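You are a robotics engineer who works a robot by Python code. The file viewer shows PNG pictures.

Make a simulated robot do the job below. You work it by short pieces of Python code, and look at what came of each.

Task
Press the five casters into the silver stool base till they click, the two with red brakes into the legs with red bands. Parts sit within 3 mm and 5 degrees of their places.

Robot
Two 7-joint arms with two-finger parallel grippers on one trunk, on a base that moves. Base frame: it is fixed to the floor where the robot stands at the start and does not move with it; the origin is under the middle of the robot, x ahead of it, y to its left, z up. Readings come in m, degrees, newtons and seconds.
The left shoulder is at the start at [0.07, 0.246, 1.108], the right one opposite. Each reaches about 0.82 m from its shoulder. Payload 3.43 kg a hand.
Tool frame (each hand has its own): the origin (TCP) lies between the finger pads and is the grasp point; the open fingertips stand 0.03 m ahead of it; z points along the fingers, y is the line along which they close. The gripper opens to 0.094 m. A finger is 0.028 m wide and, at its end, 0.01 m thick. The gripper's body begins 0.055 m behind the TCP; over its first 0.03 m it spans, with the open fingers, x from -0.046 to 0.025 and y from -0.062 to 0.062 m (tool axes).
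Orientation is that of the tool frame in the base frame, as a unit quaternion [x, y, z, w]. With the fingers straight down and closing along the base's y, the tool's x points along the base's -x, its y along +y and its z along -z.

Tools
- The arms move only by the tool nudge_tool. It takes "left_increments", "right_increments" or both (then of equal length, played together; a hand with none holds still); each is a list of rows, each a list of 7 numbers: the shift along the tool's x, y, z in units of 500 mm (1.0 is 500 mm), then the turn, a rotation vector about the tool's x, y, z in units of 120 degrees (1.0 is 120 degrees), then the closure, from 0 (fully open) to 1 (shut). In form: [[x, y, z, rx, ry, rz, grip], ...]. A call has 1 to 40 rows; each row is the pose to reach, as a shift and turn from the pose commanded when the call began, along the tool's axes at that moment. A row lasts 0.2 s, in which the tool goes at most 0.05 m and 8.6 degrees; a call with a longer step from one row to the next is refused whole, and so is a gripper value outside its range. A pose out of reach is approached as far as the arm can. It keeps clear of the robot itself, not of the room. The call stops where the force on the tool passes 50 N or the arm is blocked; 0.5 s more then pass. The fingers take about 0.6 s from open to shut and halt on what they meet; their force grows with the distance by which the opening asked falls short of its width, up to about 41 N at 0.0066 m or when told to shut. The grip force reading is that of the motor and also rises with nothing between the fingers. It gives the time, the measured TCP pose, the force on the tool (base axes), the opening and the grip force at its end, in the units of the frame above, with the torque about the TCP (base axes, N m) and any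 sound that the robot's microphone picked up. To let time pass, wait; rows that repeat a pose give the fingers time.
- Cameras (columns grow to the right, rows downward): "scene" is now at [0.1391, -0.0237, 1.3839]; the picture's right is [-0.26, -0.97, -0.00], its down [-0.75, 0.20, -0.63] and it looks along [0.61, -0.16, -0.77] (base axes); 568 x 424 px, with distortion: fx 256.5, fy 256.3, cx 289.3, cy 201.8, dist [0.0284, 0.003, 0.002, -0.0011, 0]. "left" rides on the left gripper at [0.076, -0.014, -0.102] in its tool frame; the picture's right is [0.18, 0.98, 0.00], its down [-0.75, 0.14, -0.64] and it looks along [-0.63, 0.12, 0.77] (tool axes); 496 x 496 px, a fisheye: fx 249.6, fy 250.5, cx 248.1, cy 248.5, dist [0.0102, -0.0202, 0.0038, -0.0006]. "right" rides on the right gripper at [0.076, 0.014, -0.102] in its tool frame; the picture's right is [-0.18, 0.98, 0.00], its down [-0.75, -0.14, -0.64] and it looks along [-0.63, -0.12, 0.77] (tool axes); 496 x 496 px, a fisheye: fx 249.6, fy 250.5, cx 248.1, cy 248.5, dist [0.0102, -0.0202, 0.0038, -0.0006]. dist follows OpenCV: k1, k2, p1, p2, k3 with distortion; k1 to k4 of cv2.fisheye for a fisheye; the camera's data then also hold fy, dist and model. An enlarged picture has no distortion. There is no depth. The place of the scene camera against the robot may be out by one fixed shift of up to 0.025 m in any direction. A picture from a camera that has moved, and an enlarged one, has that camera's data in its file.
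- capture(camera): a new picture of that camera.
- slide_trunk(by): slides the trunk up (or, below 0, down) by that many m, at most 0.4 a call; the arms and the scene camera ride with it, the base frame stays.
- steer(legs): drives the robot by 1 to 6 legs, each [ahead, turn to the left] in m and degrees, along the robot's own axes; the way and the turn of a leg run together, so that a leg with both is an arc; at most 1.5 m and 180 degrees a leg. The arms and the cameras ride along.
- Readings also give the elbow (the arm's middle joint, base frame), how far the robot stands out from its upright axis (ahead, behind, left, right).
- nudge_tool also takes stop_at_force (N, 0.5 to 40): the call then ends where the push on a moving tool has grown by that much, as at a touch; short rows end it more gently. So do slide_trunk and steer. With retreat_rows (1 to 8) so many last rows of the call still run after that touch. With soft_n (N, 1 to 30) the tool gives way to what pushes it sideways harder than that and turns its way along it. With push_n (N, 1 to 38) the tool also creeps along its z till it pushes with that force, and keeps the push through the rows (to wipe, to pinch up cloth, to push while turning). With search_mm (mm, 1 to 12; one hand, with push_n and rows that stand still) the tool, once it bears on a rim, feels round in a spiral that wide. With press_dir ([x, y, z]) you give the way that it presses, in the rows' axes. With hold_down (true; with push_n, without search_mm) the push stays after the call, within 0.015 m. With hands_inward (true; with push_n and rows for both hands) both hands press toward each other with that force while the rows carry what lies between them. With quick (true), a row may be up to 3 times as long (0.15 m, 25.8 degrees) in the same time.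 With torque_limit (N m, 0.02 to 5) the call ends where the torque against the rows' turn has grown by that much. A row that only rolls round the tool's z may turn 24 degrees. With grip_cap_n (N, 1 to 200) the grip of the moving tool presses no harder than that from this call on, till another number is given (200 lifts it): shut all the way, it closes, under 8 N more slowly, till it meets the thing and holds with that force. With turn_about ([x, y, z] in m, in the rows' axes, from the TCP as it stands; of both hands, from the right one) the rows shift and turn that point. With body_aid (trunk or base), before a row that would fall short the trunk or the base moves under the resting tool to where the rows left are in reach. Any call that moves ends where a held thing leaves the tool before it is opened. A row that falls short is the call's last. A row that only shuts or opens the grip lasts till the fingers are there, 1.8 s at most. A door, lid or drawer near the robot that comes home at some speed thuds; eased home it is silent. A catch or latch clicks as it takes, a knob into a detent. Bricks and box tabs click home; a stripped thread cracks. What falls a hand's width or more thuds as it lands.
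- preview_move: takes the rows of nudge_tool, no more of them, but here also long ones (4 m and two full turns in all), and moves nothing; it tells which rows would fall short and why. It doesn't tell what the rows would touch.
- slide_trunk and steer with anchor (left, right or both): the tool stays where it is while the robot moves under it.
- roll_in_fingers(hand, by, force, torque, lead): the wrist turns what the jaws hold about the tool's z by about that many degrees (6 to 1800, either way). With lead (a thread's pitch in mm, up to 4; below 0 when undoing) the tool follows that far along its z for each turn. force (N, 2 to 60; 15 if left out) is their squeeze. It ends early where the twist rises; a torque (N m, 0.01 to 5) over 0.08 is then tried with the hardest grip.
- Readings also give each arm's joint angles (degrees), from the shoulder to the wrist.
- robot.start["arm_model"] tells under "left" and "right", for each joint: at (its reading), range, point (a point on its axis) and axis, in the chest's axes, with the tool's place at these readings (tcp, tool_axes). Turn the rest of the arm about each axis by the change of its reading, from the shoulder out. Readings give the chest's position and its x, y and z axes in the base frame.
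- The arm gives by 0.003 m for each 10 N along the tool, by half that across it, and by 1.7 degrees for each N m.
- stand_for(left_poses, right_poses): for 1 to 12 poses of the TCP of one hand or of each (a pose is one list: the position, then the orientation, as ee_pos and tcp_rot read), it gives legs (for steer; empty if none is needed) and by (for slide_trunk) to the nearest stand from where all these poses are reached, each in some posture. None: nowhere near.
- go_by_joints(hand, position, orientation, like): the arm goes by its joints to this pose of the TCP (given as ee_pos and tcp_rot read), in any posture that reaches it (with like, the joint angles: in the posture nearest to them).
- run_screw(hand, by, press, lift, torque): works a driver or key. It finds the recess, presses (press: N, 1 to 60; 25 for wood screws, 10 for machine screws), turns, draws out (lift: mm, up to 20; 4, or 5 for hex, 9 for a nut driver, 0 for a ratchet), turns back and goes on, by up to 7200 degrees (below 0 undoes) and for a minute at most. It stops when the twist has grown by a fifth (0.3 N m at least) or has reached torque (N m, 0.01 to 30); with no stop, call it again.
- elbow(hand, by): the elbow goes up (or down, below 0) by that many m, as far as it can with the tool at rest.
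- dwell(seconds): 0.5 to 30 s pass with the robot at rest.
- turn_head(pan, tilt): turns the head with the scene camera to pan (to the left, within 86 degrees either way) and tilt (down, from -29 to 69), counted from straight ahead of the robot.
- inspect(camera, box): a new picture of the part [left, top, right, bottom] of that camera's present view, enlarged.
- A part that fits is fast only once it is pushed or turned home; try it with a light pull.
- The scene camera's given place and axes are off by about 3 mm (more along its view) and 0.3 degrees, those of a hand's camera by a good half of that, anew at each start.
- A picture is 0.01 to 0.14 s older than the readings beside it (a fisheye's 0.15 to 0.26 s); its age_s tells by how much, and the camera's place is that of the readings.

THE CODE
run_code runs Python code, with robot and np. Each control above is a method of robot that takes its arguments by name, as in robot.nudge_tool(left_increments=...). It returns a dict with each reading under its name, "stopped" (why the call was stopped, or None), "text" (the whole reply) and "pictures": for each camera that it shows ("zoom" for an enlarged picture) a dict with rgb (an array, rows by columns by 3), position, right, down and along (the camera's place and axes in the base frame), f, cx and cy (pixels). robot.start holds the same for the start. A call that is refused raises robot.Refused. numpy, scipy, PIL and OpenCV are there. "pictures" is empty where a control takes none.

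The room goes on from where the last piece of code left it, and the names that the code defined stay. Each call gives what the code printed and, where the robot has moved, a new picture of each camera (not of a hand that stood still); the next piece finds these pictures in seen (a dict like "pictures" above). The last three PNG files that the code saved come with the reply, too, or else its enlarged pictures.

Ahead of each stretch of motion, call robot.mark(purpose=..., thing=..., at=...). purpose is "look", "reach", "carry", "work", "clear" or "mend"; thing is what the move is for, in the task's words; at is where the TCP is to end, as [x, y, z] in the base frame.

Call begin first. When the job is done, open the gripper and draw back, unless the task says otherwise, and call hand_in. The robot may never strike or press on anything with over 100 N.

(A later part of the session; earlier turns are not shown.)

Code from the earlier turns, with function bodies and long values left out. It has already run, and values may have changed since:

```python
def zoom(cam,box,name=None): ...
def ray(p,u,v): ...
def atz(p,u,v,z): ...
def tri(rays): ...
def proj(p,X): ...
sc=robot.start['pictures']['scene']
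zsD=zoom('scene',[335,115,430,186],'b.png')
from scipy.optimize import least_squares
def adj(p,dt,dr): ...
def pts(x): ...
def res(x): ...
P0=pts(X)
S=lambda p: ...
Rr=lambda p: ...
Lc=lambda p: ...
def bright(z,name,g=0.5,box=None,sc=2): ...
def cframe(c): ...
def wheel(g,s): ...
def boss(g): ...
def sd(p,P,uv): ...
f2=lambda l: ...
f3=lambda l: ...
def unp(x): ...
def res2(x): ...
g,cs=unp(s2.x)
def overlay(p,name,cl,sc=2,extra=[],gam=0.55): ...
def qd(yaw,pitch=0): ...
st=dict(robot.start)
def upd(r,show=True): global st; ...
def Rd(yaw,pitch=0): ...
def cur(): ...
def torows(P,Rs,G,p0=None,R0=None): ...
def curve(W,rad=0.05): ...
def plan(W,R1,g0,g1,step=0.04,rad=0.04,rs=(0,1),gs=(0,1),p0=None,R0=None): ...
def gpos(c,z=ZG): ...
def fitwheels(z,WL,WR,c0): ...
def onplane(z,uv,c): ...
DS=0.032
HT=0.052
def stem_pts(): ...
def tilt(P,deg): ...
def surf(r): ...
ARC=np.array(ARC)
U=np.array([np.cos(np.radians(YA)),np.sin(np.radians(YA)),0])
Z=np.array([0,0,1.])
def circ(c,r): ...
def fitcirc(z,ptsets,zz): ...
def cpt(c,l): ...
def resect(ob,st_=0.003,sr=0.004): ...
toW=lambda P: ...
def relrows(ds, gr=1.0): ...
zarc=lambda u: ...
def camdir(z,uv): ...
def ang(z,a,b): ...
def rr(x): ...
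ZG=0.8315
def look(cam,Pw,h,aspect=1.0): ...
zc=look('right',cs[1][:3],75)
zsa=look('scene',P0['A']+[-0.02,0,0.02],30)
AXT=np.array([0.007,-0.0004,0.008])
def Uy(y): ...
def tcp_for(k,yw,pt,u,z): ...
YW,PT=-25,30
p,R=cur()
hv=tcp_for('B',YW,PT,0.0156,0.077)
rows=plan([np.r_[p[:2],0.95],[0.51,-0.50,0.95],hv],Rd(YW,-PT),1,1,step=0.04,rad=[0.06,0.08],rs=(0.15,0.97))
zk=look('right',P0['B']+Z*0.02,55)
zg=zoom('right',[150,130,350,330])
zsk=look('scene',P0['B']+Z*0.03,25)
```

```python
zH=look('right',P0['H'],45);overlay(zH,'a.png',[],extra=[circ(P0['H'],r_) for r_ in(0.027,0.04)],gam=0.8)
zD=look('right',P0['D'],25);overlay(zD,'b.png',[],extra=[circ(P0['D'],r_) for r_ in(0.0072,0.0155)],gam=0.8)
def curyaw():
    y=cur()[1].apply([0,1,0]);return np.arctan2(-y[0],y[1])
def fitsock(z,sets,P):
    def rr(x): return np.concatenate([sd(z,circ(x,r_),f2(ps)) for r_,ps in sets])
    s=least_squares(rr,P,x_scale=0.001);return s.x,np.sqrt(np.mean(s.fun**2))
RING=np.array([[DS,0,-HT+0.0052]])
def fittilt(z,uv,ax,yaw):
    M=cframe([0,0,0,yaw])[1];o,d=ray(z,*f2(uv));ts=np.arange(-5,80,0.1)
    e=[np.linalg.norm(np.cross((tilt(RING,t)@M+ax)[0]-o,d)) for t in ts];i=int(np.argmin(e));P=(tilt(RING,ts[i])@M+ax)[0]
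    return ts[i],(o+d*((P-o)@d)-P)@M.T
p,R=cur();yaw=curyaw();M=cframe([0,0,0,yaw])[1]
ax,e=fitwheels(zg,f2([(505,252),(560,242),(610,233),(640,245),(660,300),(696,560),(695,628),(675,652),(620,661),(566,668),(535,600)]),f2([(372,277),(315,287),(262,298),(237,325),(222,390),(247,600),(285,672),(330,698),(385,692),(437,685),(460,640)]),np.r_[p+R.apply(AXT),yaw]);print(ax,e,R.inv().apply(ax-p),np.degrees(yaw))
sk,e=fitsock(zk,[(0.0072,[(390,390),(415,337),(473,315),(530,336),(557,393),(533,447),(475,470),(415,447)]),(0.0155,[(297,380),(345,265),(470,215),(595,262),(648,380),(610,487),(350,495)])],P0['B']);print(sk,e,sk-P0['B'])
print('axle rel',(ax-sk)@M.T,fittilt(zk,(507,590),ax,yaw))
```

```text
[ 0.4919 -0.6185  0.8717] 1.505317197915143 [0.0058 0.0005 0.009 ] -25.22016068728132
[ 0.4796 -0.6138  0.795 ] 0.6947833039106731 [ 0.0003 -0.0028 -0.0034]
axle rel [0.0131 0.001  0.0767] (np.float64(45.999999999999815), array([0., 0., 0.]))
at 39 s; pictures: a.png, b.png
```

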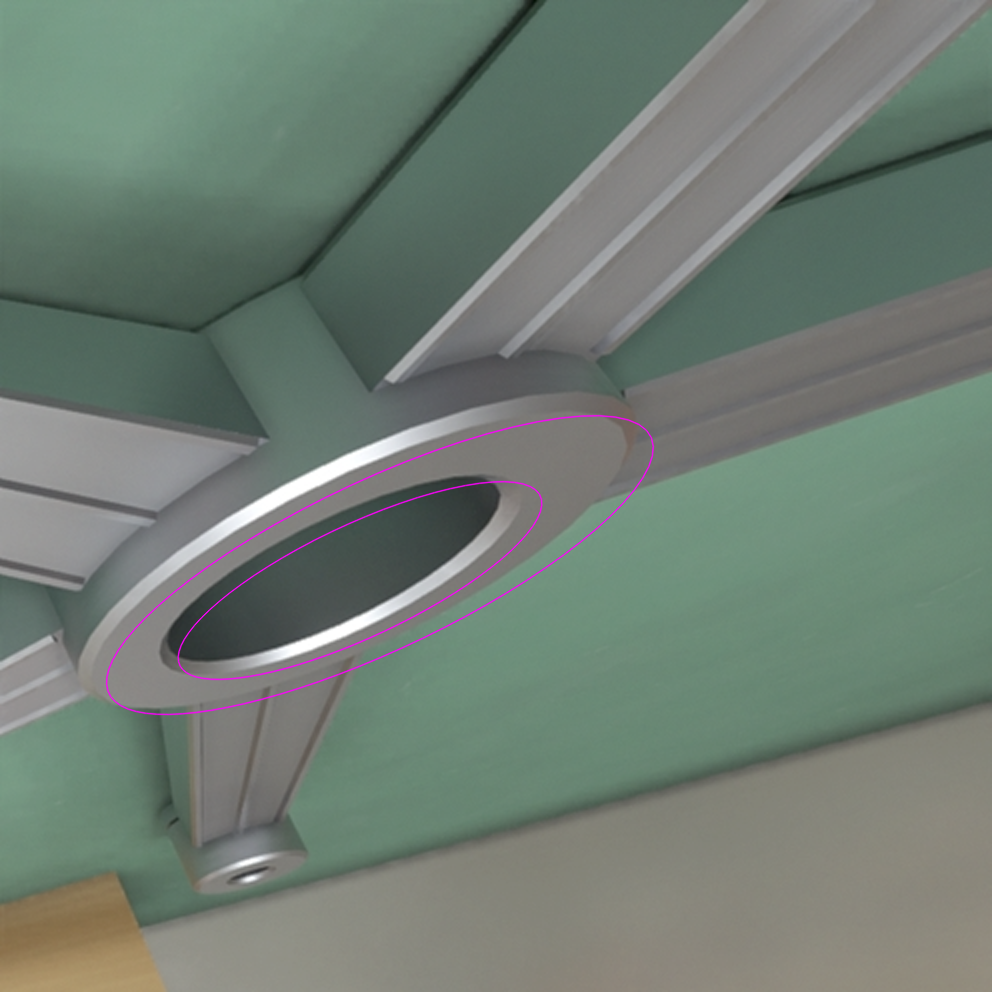

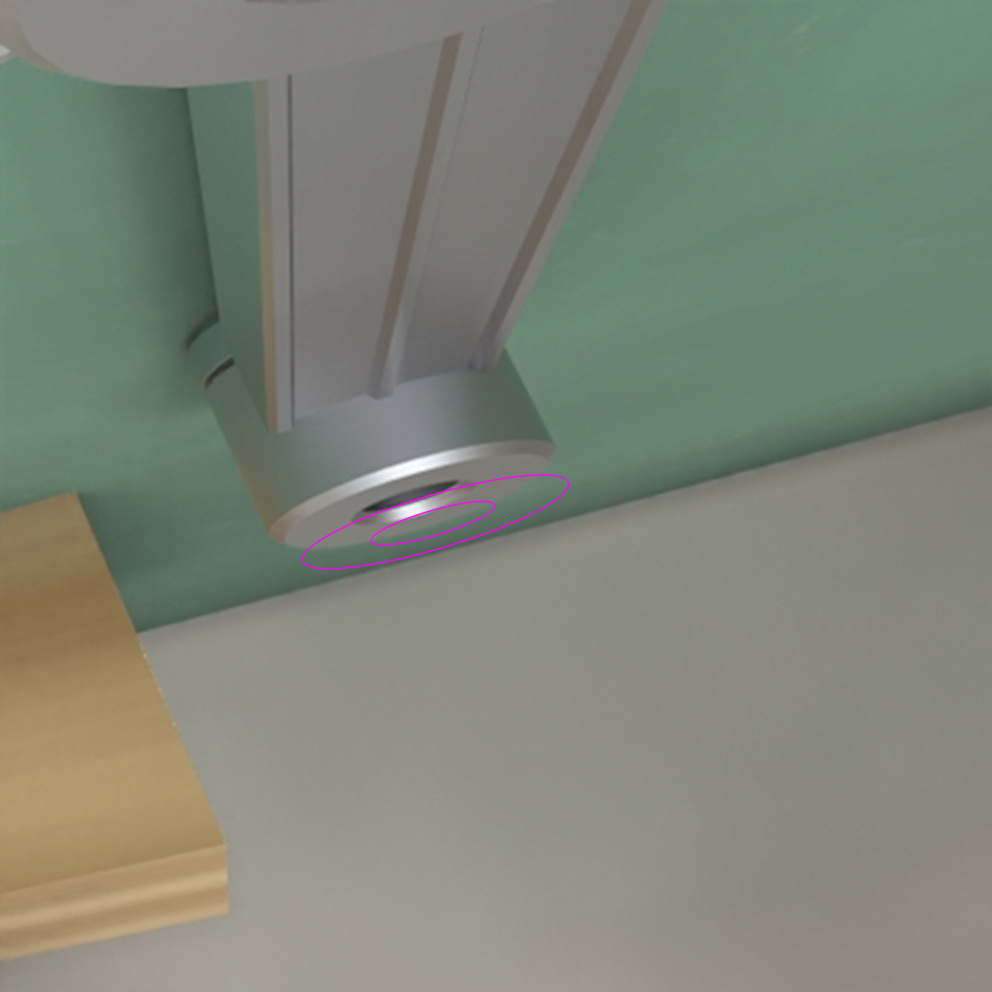

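```python
def wrows(ds,gr=1.0):
    R=Rd(YW,-PT);M=cframe([0,0,0,np.radians(YW)])[1]
    return [[float(v) for v in R.inv().apply(np.array(d)@M)/0.5]+[0,0,0,gr] for d in ds]
def pdir(): return [float(v) for v in Rd(YW,-PT).inv().apply([0,0,-1])]
uarc=lambda t:np.interp(-t,np.r_[-56,-ARC[:,0]],np.r_[0.0215,ARC[:,1]])
def lower(rel,t):
    u0=uarc(t);d=np.array([u0,0,zarc(u0)+0.001])-rel
    rows=wrows([(d[0]*a,d[1]*a,d[2]*b) for a,b in((0.5,0.22),(1,0.47),(1,0.72),(1,0.9),(1,1))])
    upd(robot.nudge_tool(right_increments=rows,stop_at_force=4));return u0
pB0,_=cur()
u0=lower((ax-sk)@M.T,46)
zk=look('right',P0['B']+Z*0.015,55);bright(zk,'a.png',g=0.8)
robot.mark(purpose='work',thing='second caster with red brake, into the leg with red band',at=[float(v) for v in tcp_for('B',YW,PT,-0.032,0.033)])
us=np.r_[u0,np.linspace(u0,-0.013,14)]
rows=wrows([(u-u0,0,zarc(u)-zarc(u0)) for u in us])
r=upd(robot.nudge_tool(right_increments=rows,push_n=3,press_dir=pdir()))
zk=look('right',P0['B']+Z*0.015,55);bright(zk,'b.png',g=0.8)
print((cur()[0]-pB0+ax-sk)@M.T)
```

```text
time_s: 40.0
right_ee_pos: [0.4935, -0.6193, 0.865]
right_tcp_rot: [0.211, 0.943, -0.056, 0.251]
right_force: [0.1, 0.9, 0.3]
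right_torque: [0.06, 0.01, 0.0]
right_width: 0.0516
right_grip_force: 41.2
right_joint angles: [105.6, 93.7, 63.0, 91.1, -89.2, -60.3, 45.4]
right_elbow: [0.0805, -0.5353, 1.0953]
right joints allow a turn about the tool's z of: [120.0, -210.0]
trunk travel left (down, up): [-0.688, 0.152]
robot x, y, heading: [0.0017, 0.0006, -0.2]
chest position: [-0.0, -0.0, 1.1076]
time_s: 43.5
right_ee_pos: [0.4703, -0.6088, 0.8618]
right_tcp_rot: [0.211, 0.943, -0.051, 0.251]
right_force: [2.4, 3.6, -0.4]
right_torque: [0.23, -0.14, 0.03]
right_width: 0.0516
right_grip_force: 41.1
right_joint angles: [105.9, 98.9, 63.5, 97.3, -91.4, -61.7, 47.1]
right_elbow: [0.0589, -0.538, 1.0889]
right joints allow a turn about the tool's z of: [120.0, -220.0]
trunk travel left (down, up): [-0.688, 0.152]
robot x, y, heading: [0.0017, 0.0006, -0.2]
chest position: [0.0003, -0.0001, 1.1073]
[-0.0111  0.0011  0.0561]
at 43 s; pictures: scene, right, a.png, b.png
```

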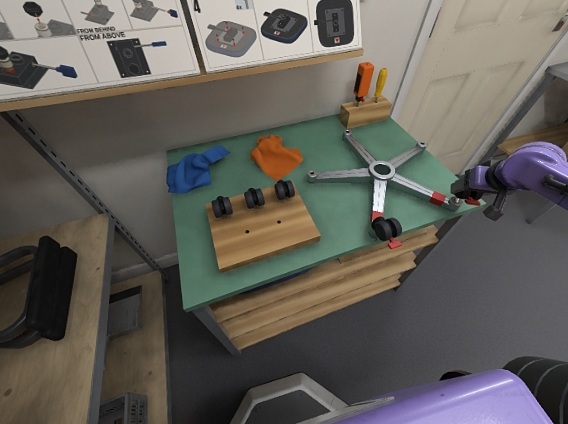

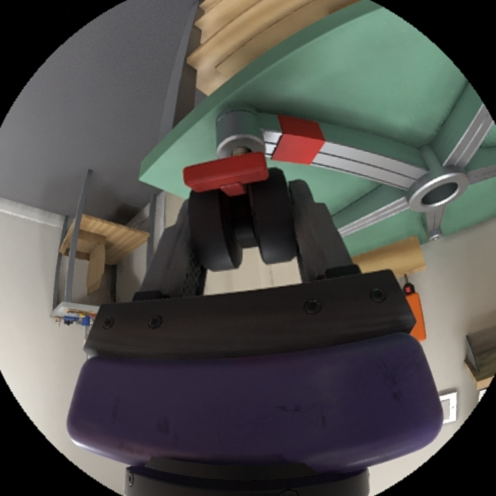

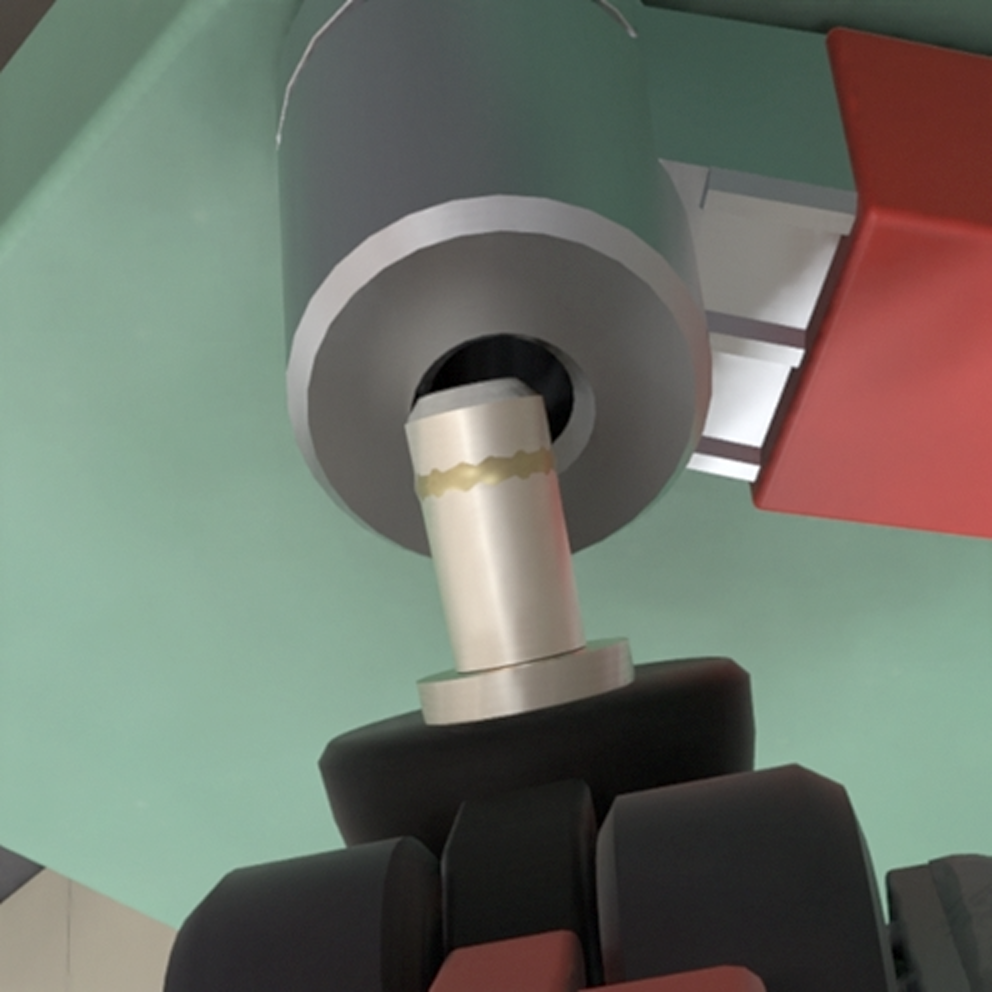

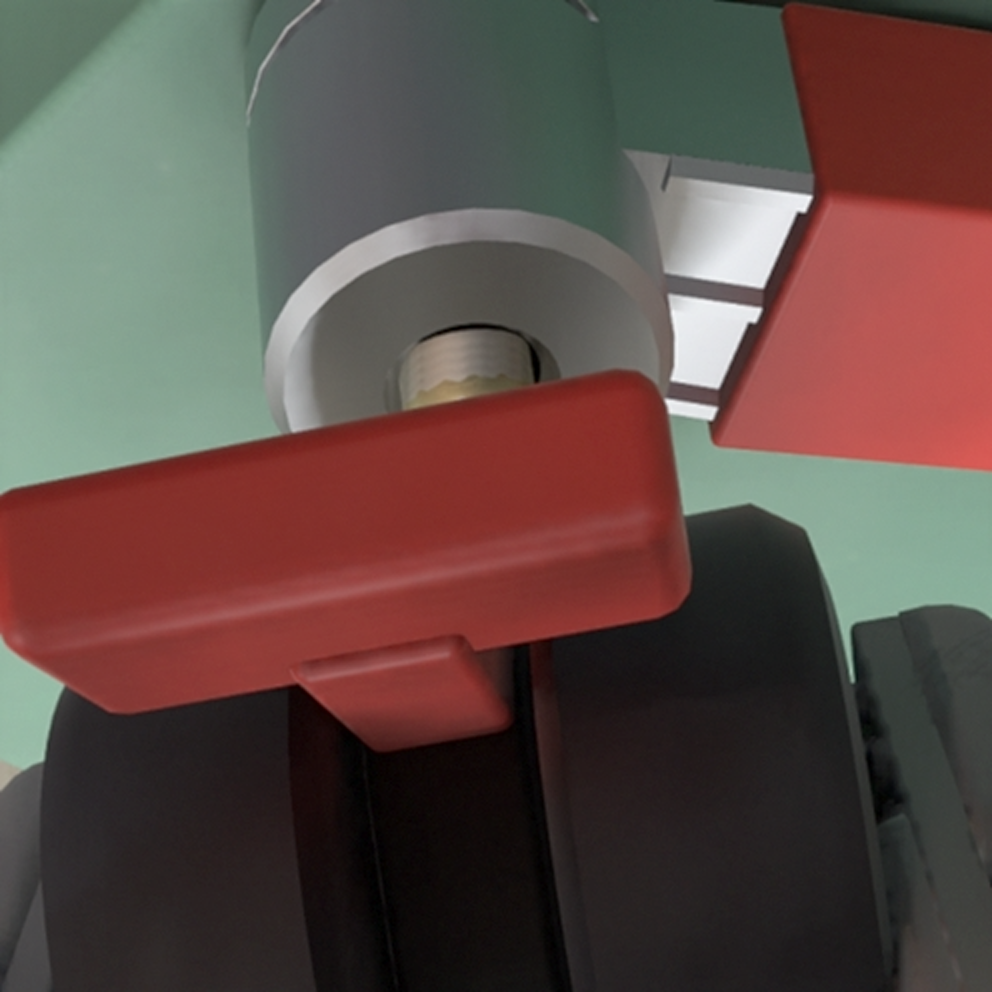

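```python
def camM(z): return np.array([z['right'],z['down'],z['along']])
axc=camM(zg)@(ax-zg['position'])
def axnow(z): return z['position']+camM(z).T@axc
sk2,e=fitsock(zk,[(0.0072,[(385,395),(410,345),(470,324),(530,338),(557,378)]),(0.0155,[(286,410),(295,345),(360,268),(470,241),(580,265),(645,325),(659,380)])],sk)
rel=(axnow(zk)-sk2)@M.T;print(rel,e)
def finish(u0,side=0.0,n=12):
    us=np.r_[np.linspace(u0,-0.0323,n+1)[1:],[-0.0323]*8]
    rows=wrows([(u-u0,side*min(1,(i+1)/3),max(zarc(u),0.050)-zarc(u0)) for i,u in enumerate(us)])
    return upd(robot.nudge_tool(right_increments=rows,push_n=5,press_dir=pdir()))
pB1,_=cur()
finish(float(np.clip(rel[0],-0.0145,-0.011)),0.0015)
print((cur()[0]-pB1)@M.T+rel)
zk=look('right',P0['B']+Z*0.015,70);bright(zk,'a.png',g=0.7)
```

```text
[-0.012  -0.0012  0.0576] 1.1717025444862257
time_s: 47.6
right_ee_pos: [0.4525, -0.5997, 0.8401]
right_tcp_rot: [0.21, 0.943, -0.057, 0.253]
right_force: [1.9, -0.9, 3.1]
right_mean force: [0.83, -0.18, 1.1]
right_torque: [-0.1, 0.01, 0.01]
right_width: 0.0516
right_grip_force: 40.6
right_joint angles: [104.4, 101.6, 61.4, 101.2, -96.7, -58.7, 49.6]
right_elbow: [0.0468, -0.536, 1.0839]
right joints allow a turn about the tool's z of: [120.0, -220.0]
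trunk travel left (down, up): [-0.688, 0.152]
robot x, y, heading: [0.0017, 0.0006, -0.2]
chest position: [-0.0002, 0.0, 1.1073]
[-0.0319 -0.0005  0.0359]
at 48 s; pictures: scene, right, a.png
```

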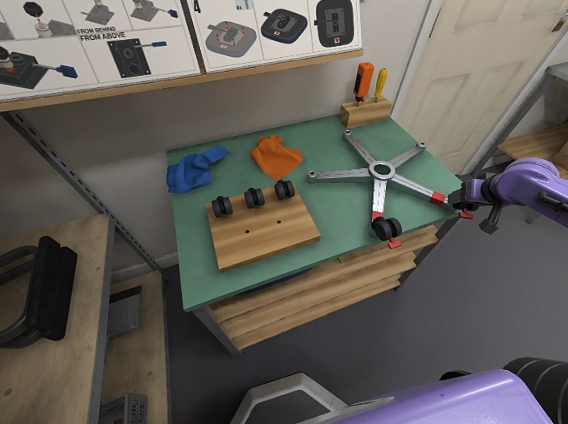

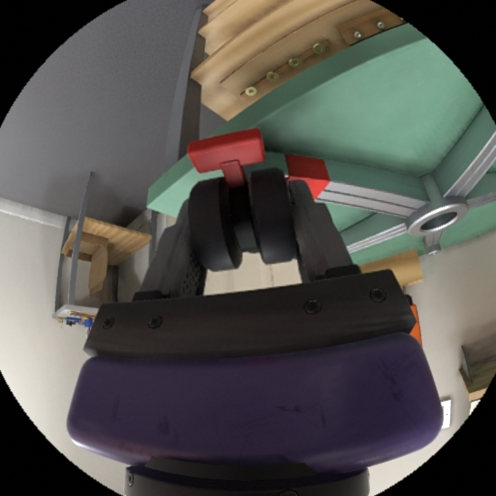

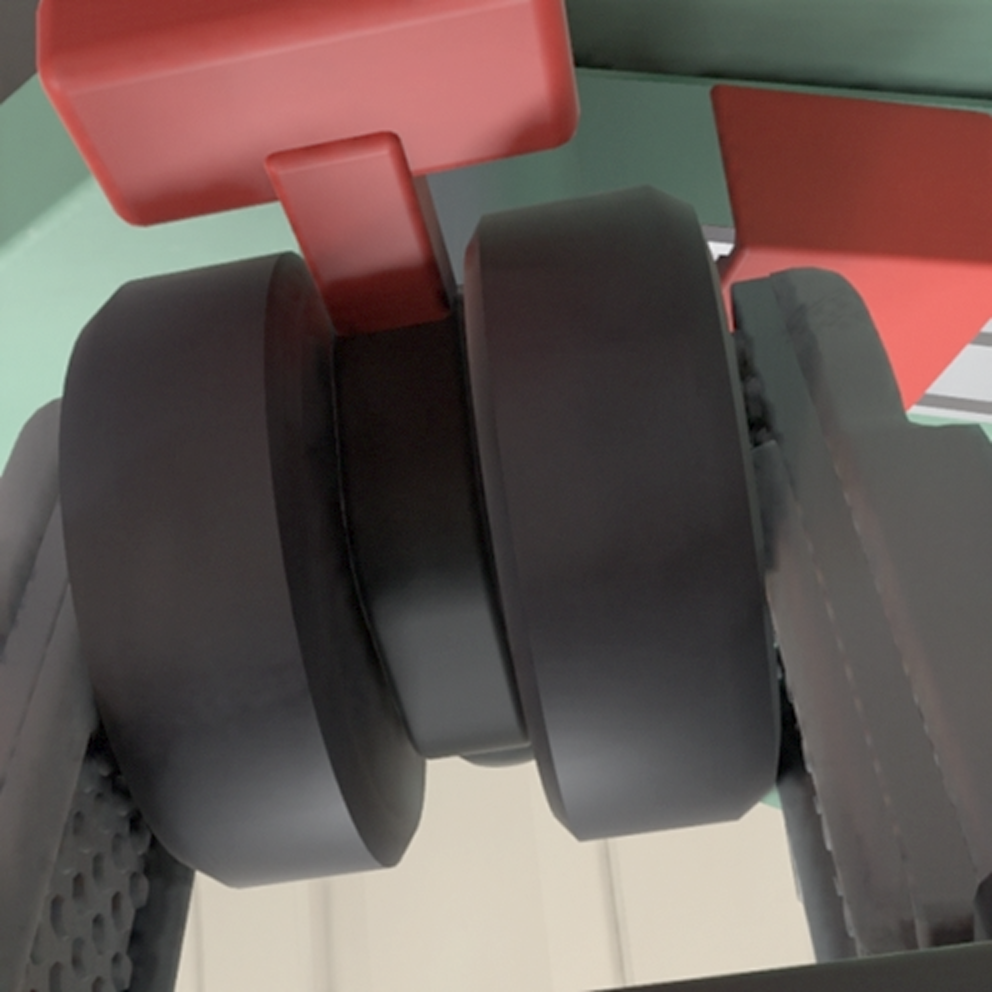

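```python
def press(F=28):
    global FW
    FW=0.15e-3*(F-4)*np.sin(np.radians(PT))*np.cos(np.radians(PT))
    p0,_=cur()
    r=upd(robot.nudge_tool(right_increments=wrows([(FW*a,0,0) for a in(0.3,0.6,0.85,1,1,1,1)]),push_n=F,press_dir=pdir()))
    print('moved',cur()[0]-p0);return r
r=press()
```

```text
time_s: 49.3
right_ee_pos: [0.4518, -0.5983, 0.8388]
right_tcp_rot: [0.211, 0.941, -0.057, 0.259]
right_force: [-3.3, -2.5, 26.1]
right_mean force: [-3.03, -2.43, 26.17]
right_torque: [-0.1, 0.05, -0.03]
right_width: 0.0516
right_grip_force: 40.5
right_joint angles: [104.2, 101.2, 60.7, 100.7, -97.7, -57.1, 49.7]
right_elbow: [0.0414, -0.535, 1.0862]
right joints allow a turn about the tool's z of: [120.0, -220.0]
trunk travel left (down, up): [-0.688, 0.152]
robot x, y, heading: [0.0017, 0.0006, -0.2]
chest position: [-0.0032, 0.0023, 1.1091]
heard: snap
moved [-0.0007  0.0014 -0.0013]
at 49 s; pictures: scene, left
```

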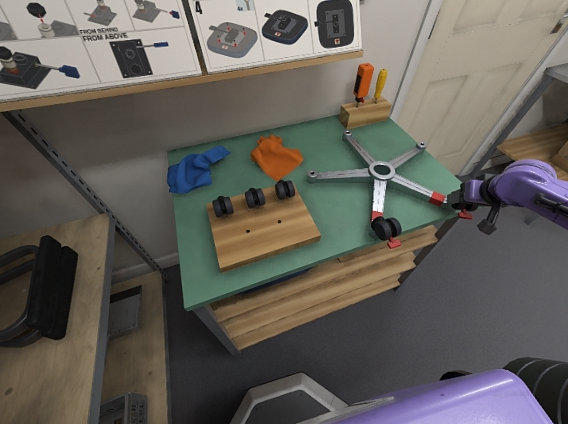

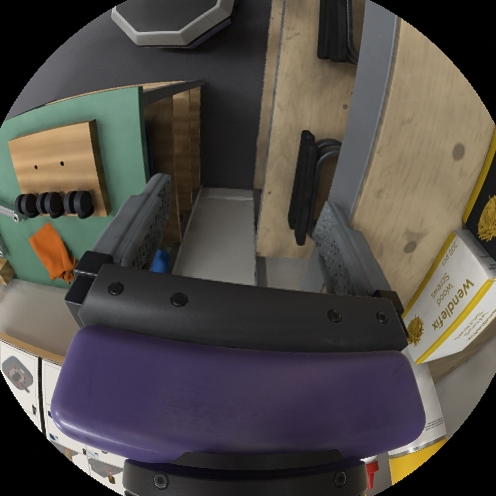

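```python
def pull(c=0.00040):
    p0,_=cur();h=(st['right_force'][2]+4.5)*c
    r=upd(robot.nudge_tool(right_increments=wrows([(-FW*a,0,h*a) for a in(0.35,0.7,0.9,1)])))
    print('moved',cur()[0]-p0);return r
r=pull()
zt=zoom('scene',[315,20,410,91]);bright(zt,'a.png',g=0.8)
zu=zoom('left',[130,70,230,170]);bright(zu,'b.png',g=0.6)
zv=zoom('scene',[170,230,440,424]);bright(zv,'c.png',g=0.7)
```

```text
time_s: 50.2
right_ee_pos: [0.452, -0.5984, 0.8388]
right_tcp_rot: [0.211, 0.943, -0.056, 0.252]
right_force: [-0.3, 0.5, 5.3]
right_torque: [-0.07, 0.05, -0.07]
right_width: 0.0516
right_grip_force: 40.3
right_joint angles: [104.4, 101.6, 61.2, 101.2, -96.9, -58.6, 49.8]
right_elbow: [0.0405, -0.5336, 1.0871]
right joints allow a turn about the tool's z of: [120.0, -220.0]
trunk travel left (down, up): [-0.688, 0.152]
robot x, y, heading: [0.0017, 0.0006, -0.2]
chest position: [-0.0003, -0.0005, 1.1081]
moved [ 0.0002 -0.0001  0.    ]
at 50 s; pictures: scene, a.png, b.png, c.png
```

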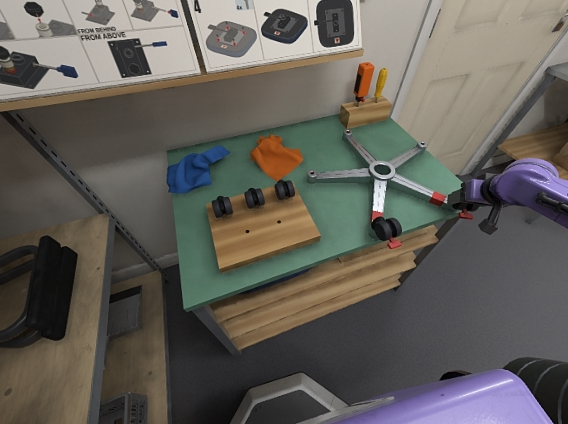

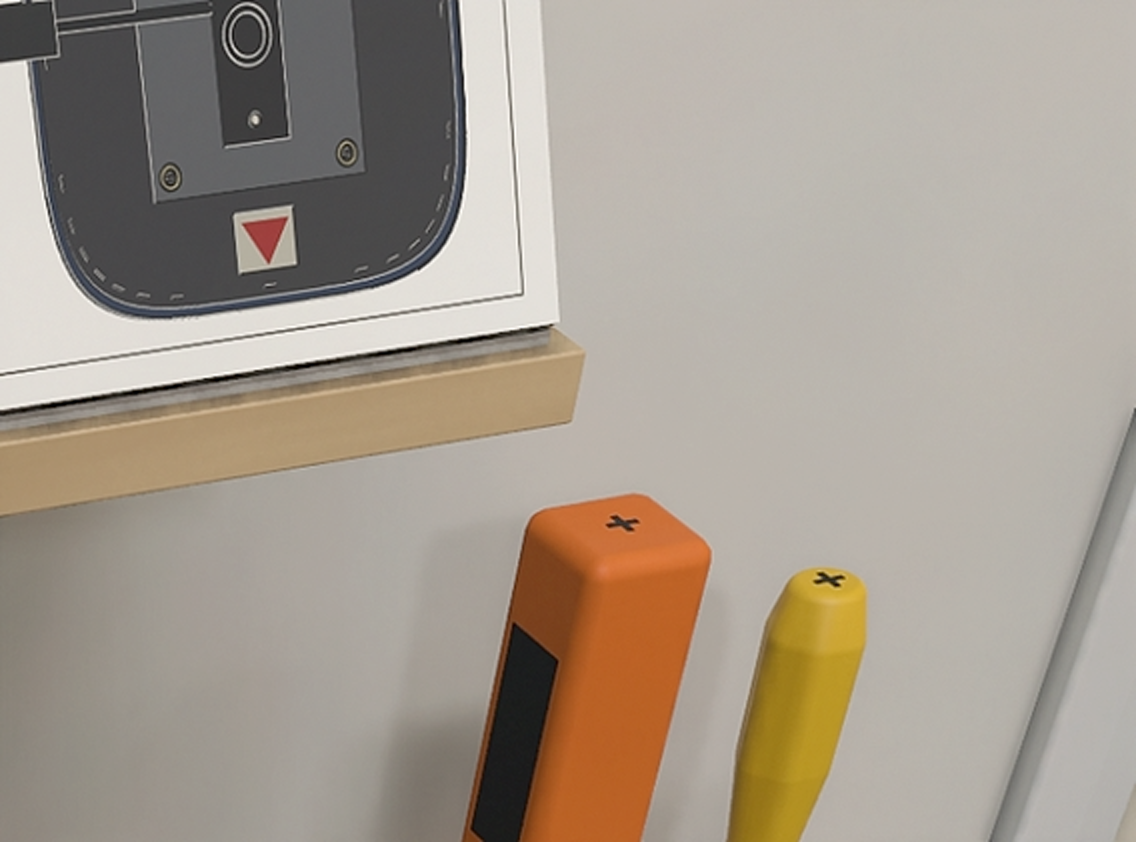

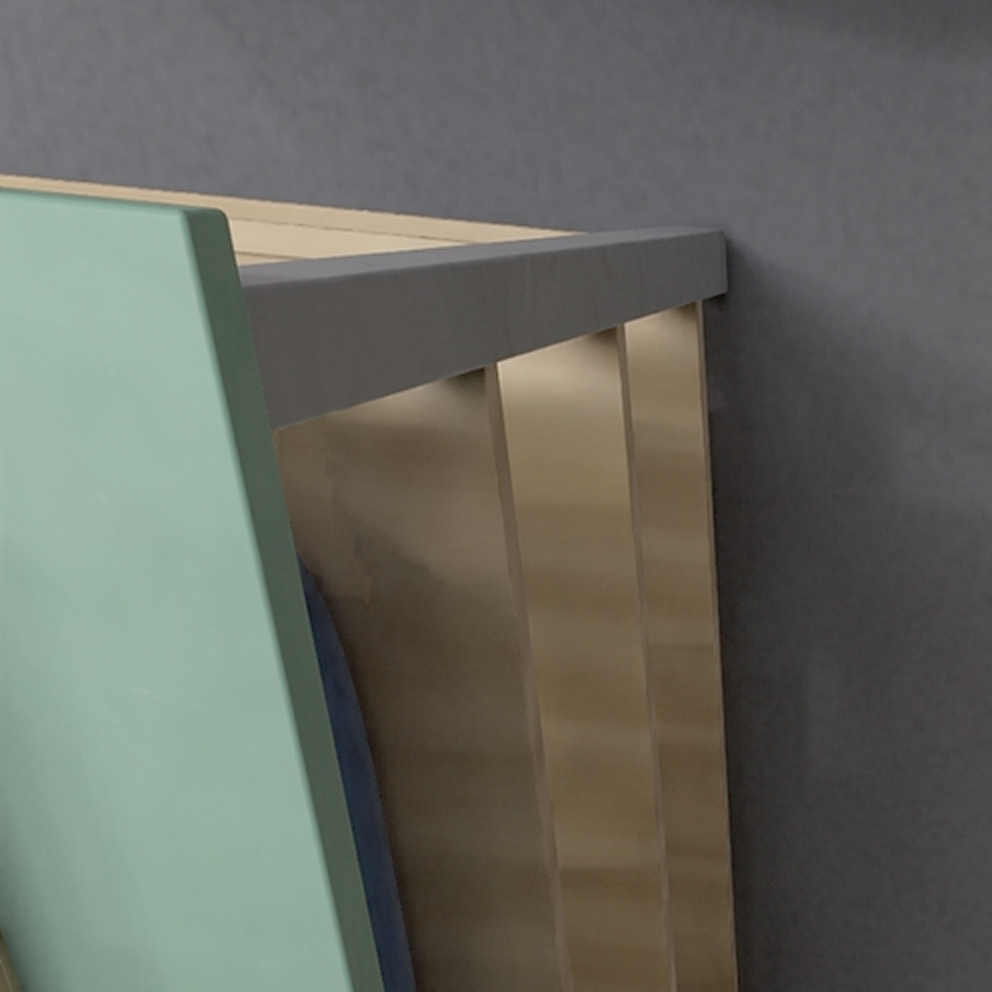

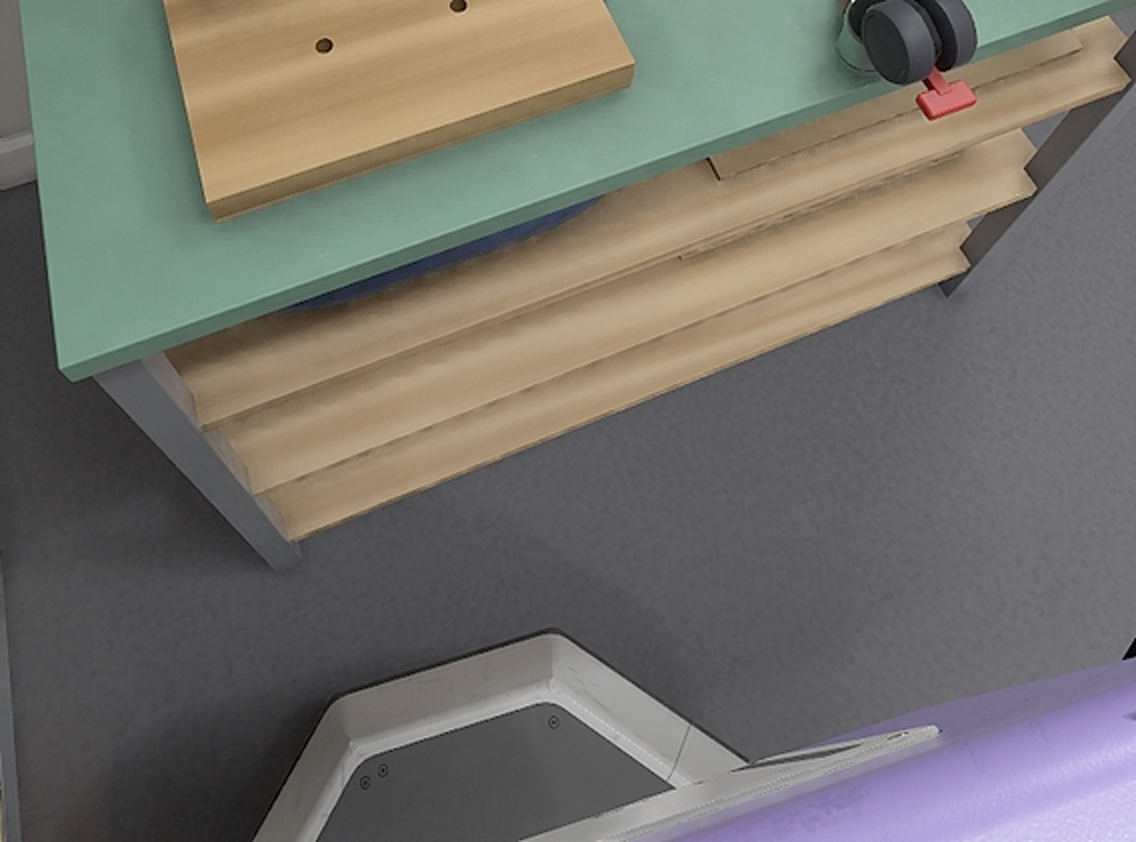

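```python
p0,_=cur()
r=upd(robot.nudge_tool(right_increments=wrows([(0,0,0.003),(0,0,0.0055)])));print(cur()[0]-p0)
print('leg foot',atz(S(zv),*f2([278,572]),0),atz(S(zv),*f2([948,297]),0),atz(Lc(zu),*f2([726,232]),0))
print('base',atz(S(zv),*f2([553,628]),0.2),atz(S(zv),*f2([335,697]),0.2),atz(S(zv),*f2([553,628]),0.05),atz(S(zv),*f2([335,697]),0.05))
print('holder',atz(S(zsD),74,82,.763),atz(S(zsD),313,26,.763),atz(S(zsD),27,25,.763))
zw=zoom('left',[2,255,102,355]);bright(zw,'a.png',g=0.7)
zx=zoom('left',[2,320,62,380]);bright(zx,'b.png',g=0.7)
zy=zoom('right',[390,240,495,345]);bright(zy,'c.png',g=0.7)
```

```text
time_s: 50.9
right_ee_pos: [0.452, -0.5985, 0.8388]
right_tcp_rot: [0.211, 0.943, -0.057, 0.25]
right_force: [1.1, 1.3, -5.9]
right_torque: [-0.07, 0.08, -0.04]
right_width: 0.0516
right_grip_force: 40.4
right_joint angles: [104.5, 101.8, 61.5, 101.5, -96.5, -59.3, 49.9]
right_elbow: [0.0397, -0.5348, 1.0839]
right joints allow a turn about the tool's z of: [120.0, -220.0]
trunk travel left (down, up): [-0.688, 0.152]
robot x, y, heading: [0.0017, 0.0006, -0.2]
chest position: [0.0006, -0.0007, 1.1088]
[ 0.     -0.0001  0.    ]
leg foot [0.3951 0.1638 0.    ] [ 0.4853 -0.7     0.    ] [0.3954 0.1626 0.    ]
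base [ 0.2506 -0.1001  0.2   ] [0.2495 0.1002 0.2   ] [ 0.265  -0.1102  0.05  ] [0.2638 0.1157 0.05  ]
holder [ 0.9309 -0.4666  0.763 ] [ 0.9507 -0.6554  0.763 ] [ 1.0022 -0.4607  0.763 ]
at 51 s; pictures: scene, a.png, b.png, c.png
```

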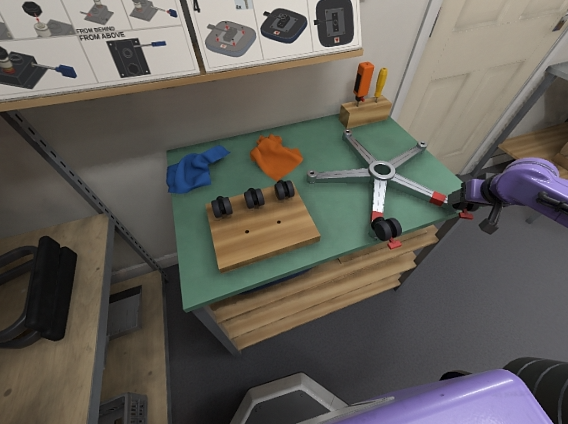

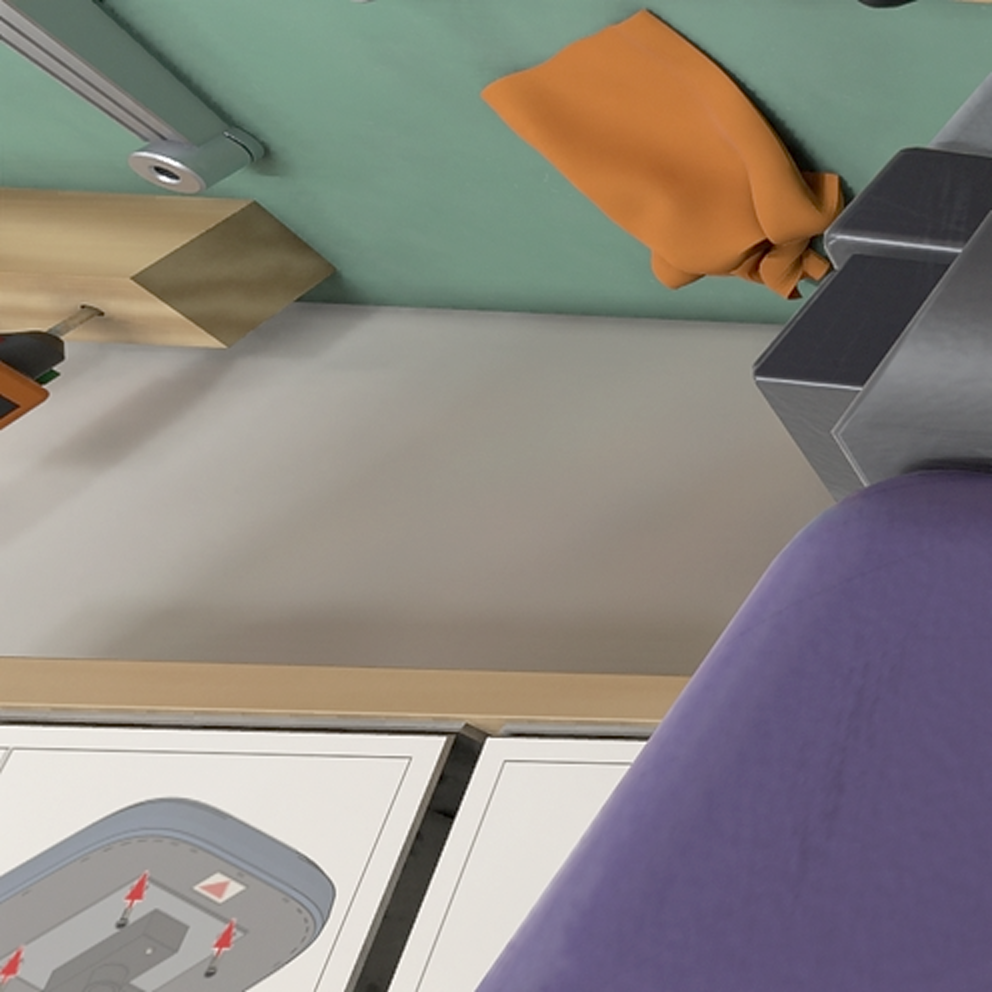

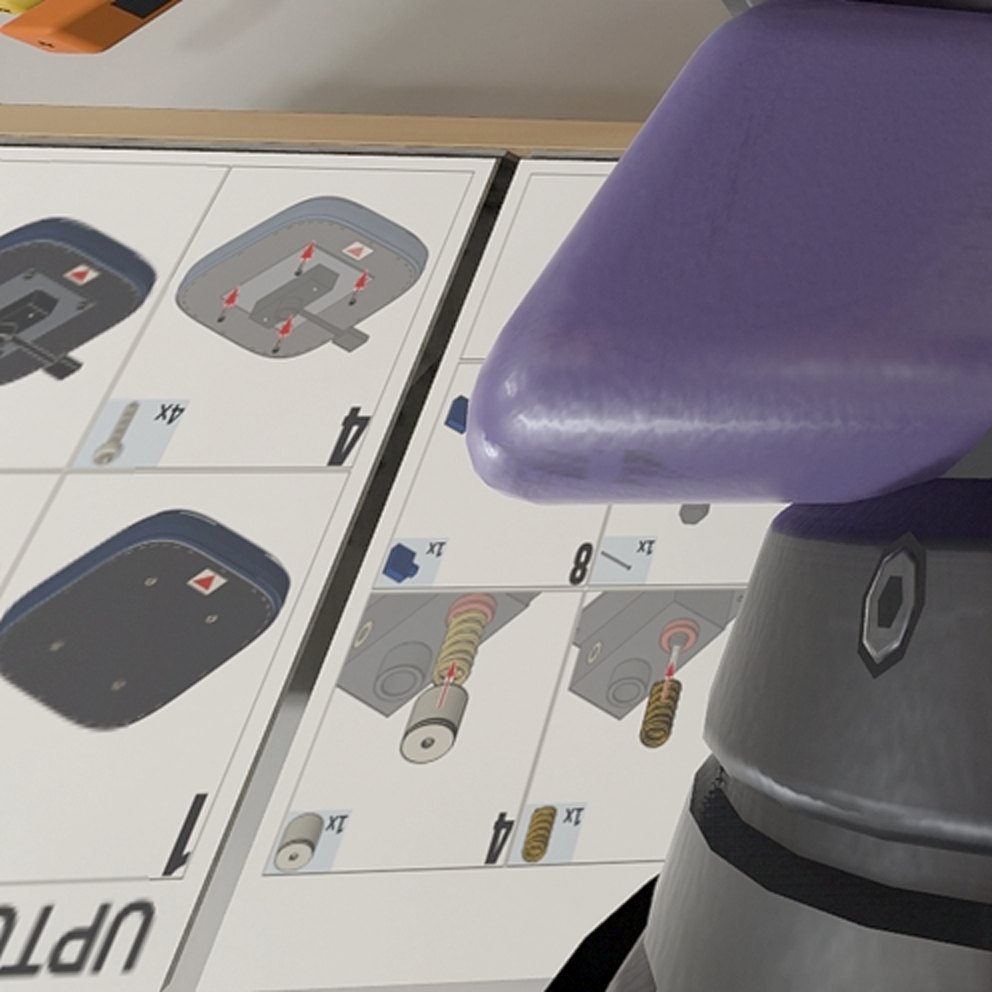

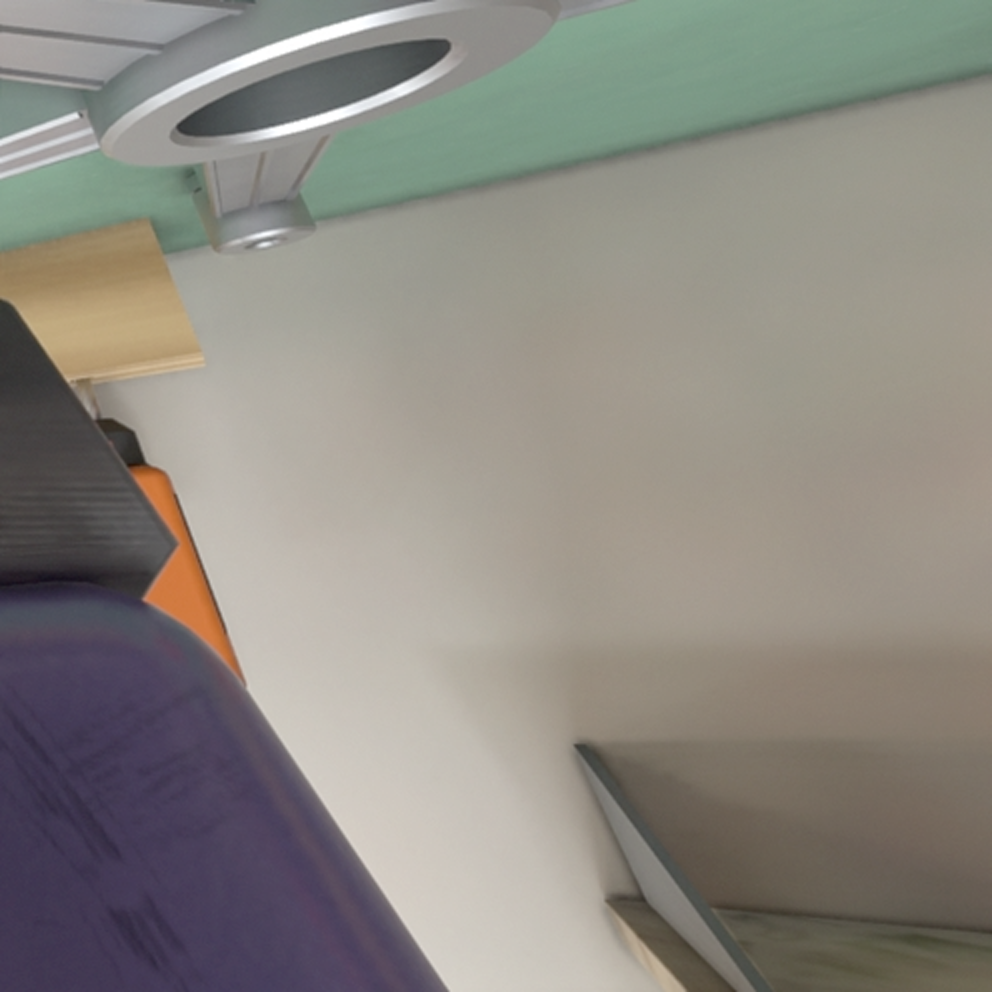

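```python
zp=zoom('scene',[170,35,250,95]);bright(zp,'a.png',g=1)
print(tri([ray(S(sc),207,67),ray(Lc(zw),*f2([449,737]))]))
sh=np.array([0.105,0,0])
def seq(k,ci,yw,pt):
    R1=Rd(yw,-pt)
    P=[gpos(cs[ci],0.93),gpos(cs[ci],0.83),gpos(cs[ci],0.94),tcp_for(k,yw,pt,0.016,0.11),tcp_for(k,yw,pt,0.022,0.055),tcp_for(k,yw,pt,-0.032,0.05),tcp_for(k,yw,pt,-0.032,0.015),tcp_for(k,yw,pt,-0.08,0.10)]
    return [q-sh for q in P],[Rd(5.8)]*3+[R1]*5
p,R=cur()
for k,ci,yw,pt in (('D',4,0,40),('D',4,0,50),('D',4,-10,45),('D',4,-10,50),('D',4,0,55),('C',3,-35,35),('C',3,-35,45),('E',2,5.8,30)):
    P,Rs=seq(k,ci,yw,pt);P=[p+[0,0,0.1]]+P;Rs=[R]+Rs
    print(k,yw,pt,robot.preview_move(right_increments=torows(P,Rs,[1]*len(P)))['text'])
```

```text
(array([0.8051, 0.0056, 1.0973]), [0.004, 0.004])
D 0 40 right hand would fall short: row 6 (row 6: the arm is stretched; short by 0.01 m and 0.0 degrees; another posture of the arm reaches the last pose; with body_aid the robot looks for a place from which the rows are in reach)
D 0 50 every row is in reach
D -10 45 every row is in reach
D -10 50 every row is in reach
D 0 55 every row is in reach
C -35 35 every row is in reach
C -35 45 every row is in reach
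E 5.8 30 every row is in reach
at 51 s; pictures: scene, a.png
```

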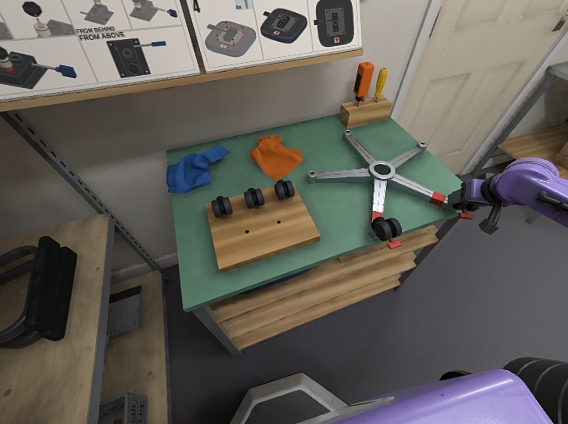

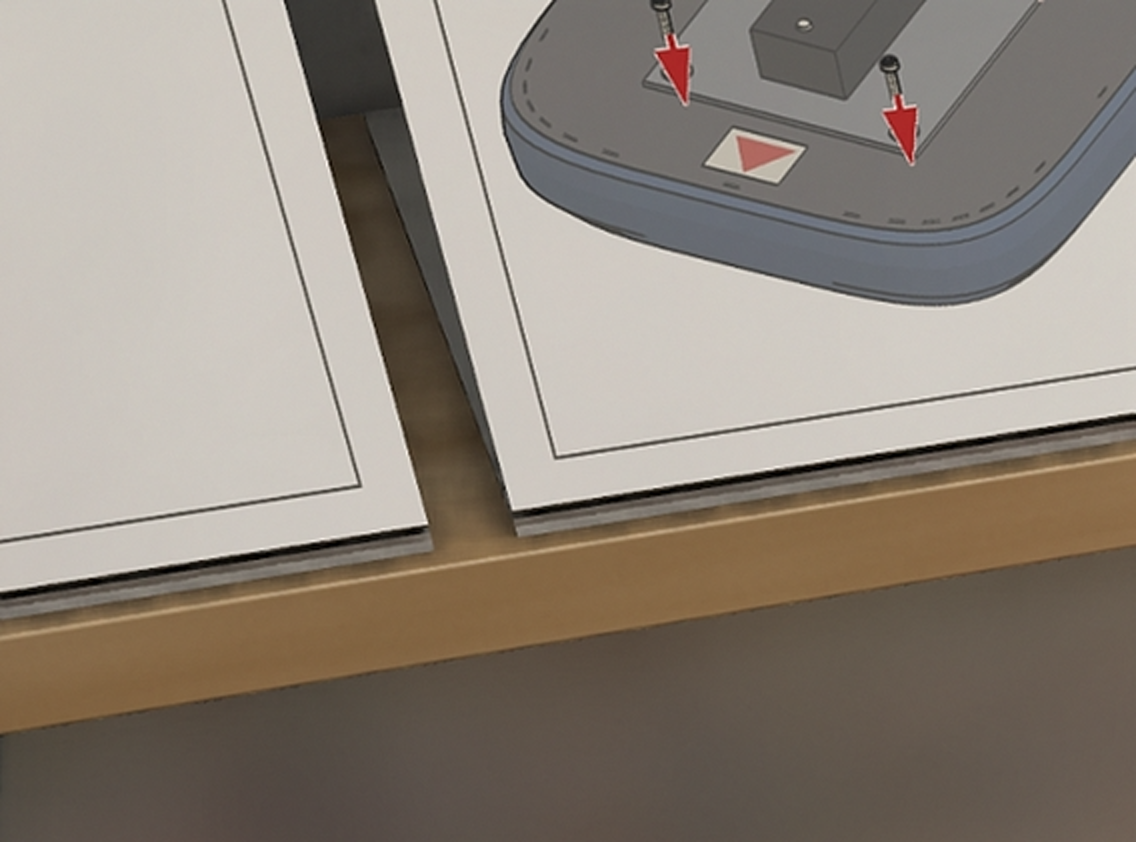

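```python
pk=tri([ray(S(zp),*f2([513,509])),ray(Lc(zw),*f2([449,737]))]);print(pk)
p,R=cur()
robot.mark(purpose='clear',thing='second caster with red brake',at=[float(p[0]),float(p[1]),0.92])
r=upd(robot.nudge_tool(right_increments=wrows([(0,0,-0.002)],0.25)),False)
p,R=cur()
robot.mark(purpose='reach',thing='plain caster',at=[float(v) for v in gpos(cs[4],ZG)])
rows=plan([p+[-0.015,0.007,0.095],gpos(cs[4],0.92)-sh],Rd(5.8),0.25,0.25,rad=0.045,rs=(0.1,1))
t=robot.preview_move(right_increments=rows)['text'];print(len(rows),t)
if t.startswith('every'):
    r=upd(robot.nudge_tool(right_increments=rows))
    if r['stopped'] is None:
        r=upd(robot.steer(legs=[[0.105,0]]));print(r['left_ee_pos'],r['left_force'])
        zc=look('right',cs[4][:3],75);overlay(zc,'a.png',cs[2:])
```

```text
(array([0.7972, 0.0098, 1.0953]), [0.0, 0.0])
20 every row is in reach
time_s: 56.3
right_ee_pos: [0.5218, -0.1343, 0.9188]
right_tcp_rot: [-0.051, 0.999, 0.001, 0.0]
right_force: [0.0, -0.9, 0.4]
right_torque: [0.04, -0.01, -0.02]
right_width: 0.0708
right_grip_force: 0.1
right_joint angles: [102.5, 36.6, 74.9, 95.4, -50.7, -98.0, 80.8]
right_elbow: [0.3151, -0.3958, 1.1516]
right joints allow a turn about the tool's z of: [150.0, -290.0]
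trunk travel left (down, up): [-0.688, 0.152]
robot x, y, heading: [0.0017, 0.0006, -0.2]
chest position: [0.0001, -0.0003, 1.1073]
time_s: 57.9
right_ee_pos: [0.6259, -0.1344, 0.9173]
right_tcp_rot: [-0.051, 0.999, 0.002, -0.002]
right_force: [0.5, -0.5, 0.2]
right_torque: [-0.04, 0.03, 0.03]
right_width: 0.0708
right_grip_force: 0.0
right_joint angles: [102.4, 36.6, 75.0, 95.3, -50.5, -97.9, 80.7]
right_elbow: [0.4192, -0.3954, 1.1547]
trunk travel left (down, up): [-0.687, 0.153]
robot x, y, heading: [0.104, 0.0016, 0.1]
chest position: [0.1061, -0.0004, 1.1068]
[0.5222, 0.3682, 1.1079] [0.1, -0.1, -0.6]
at 58 s; pictures: scene, right, left, a.png
```

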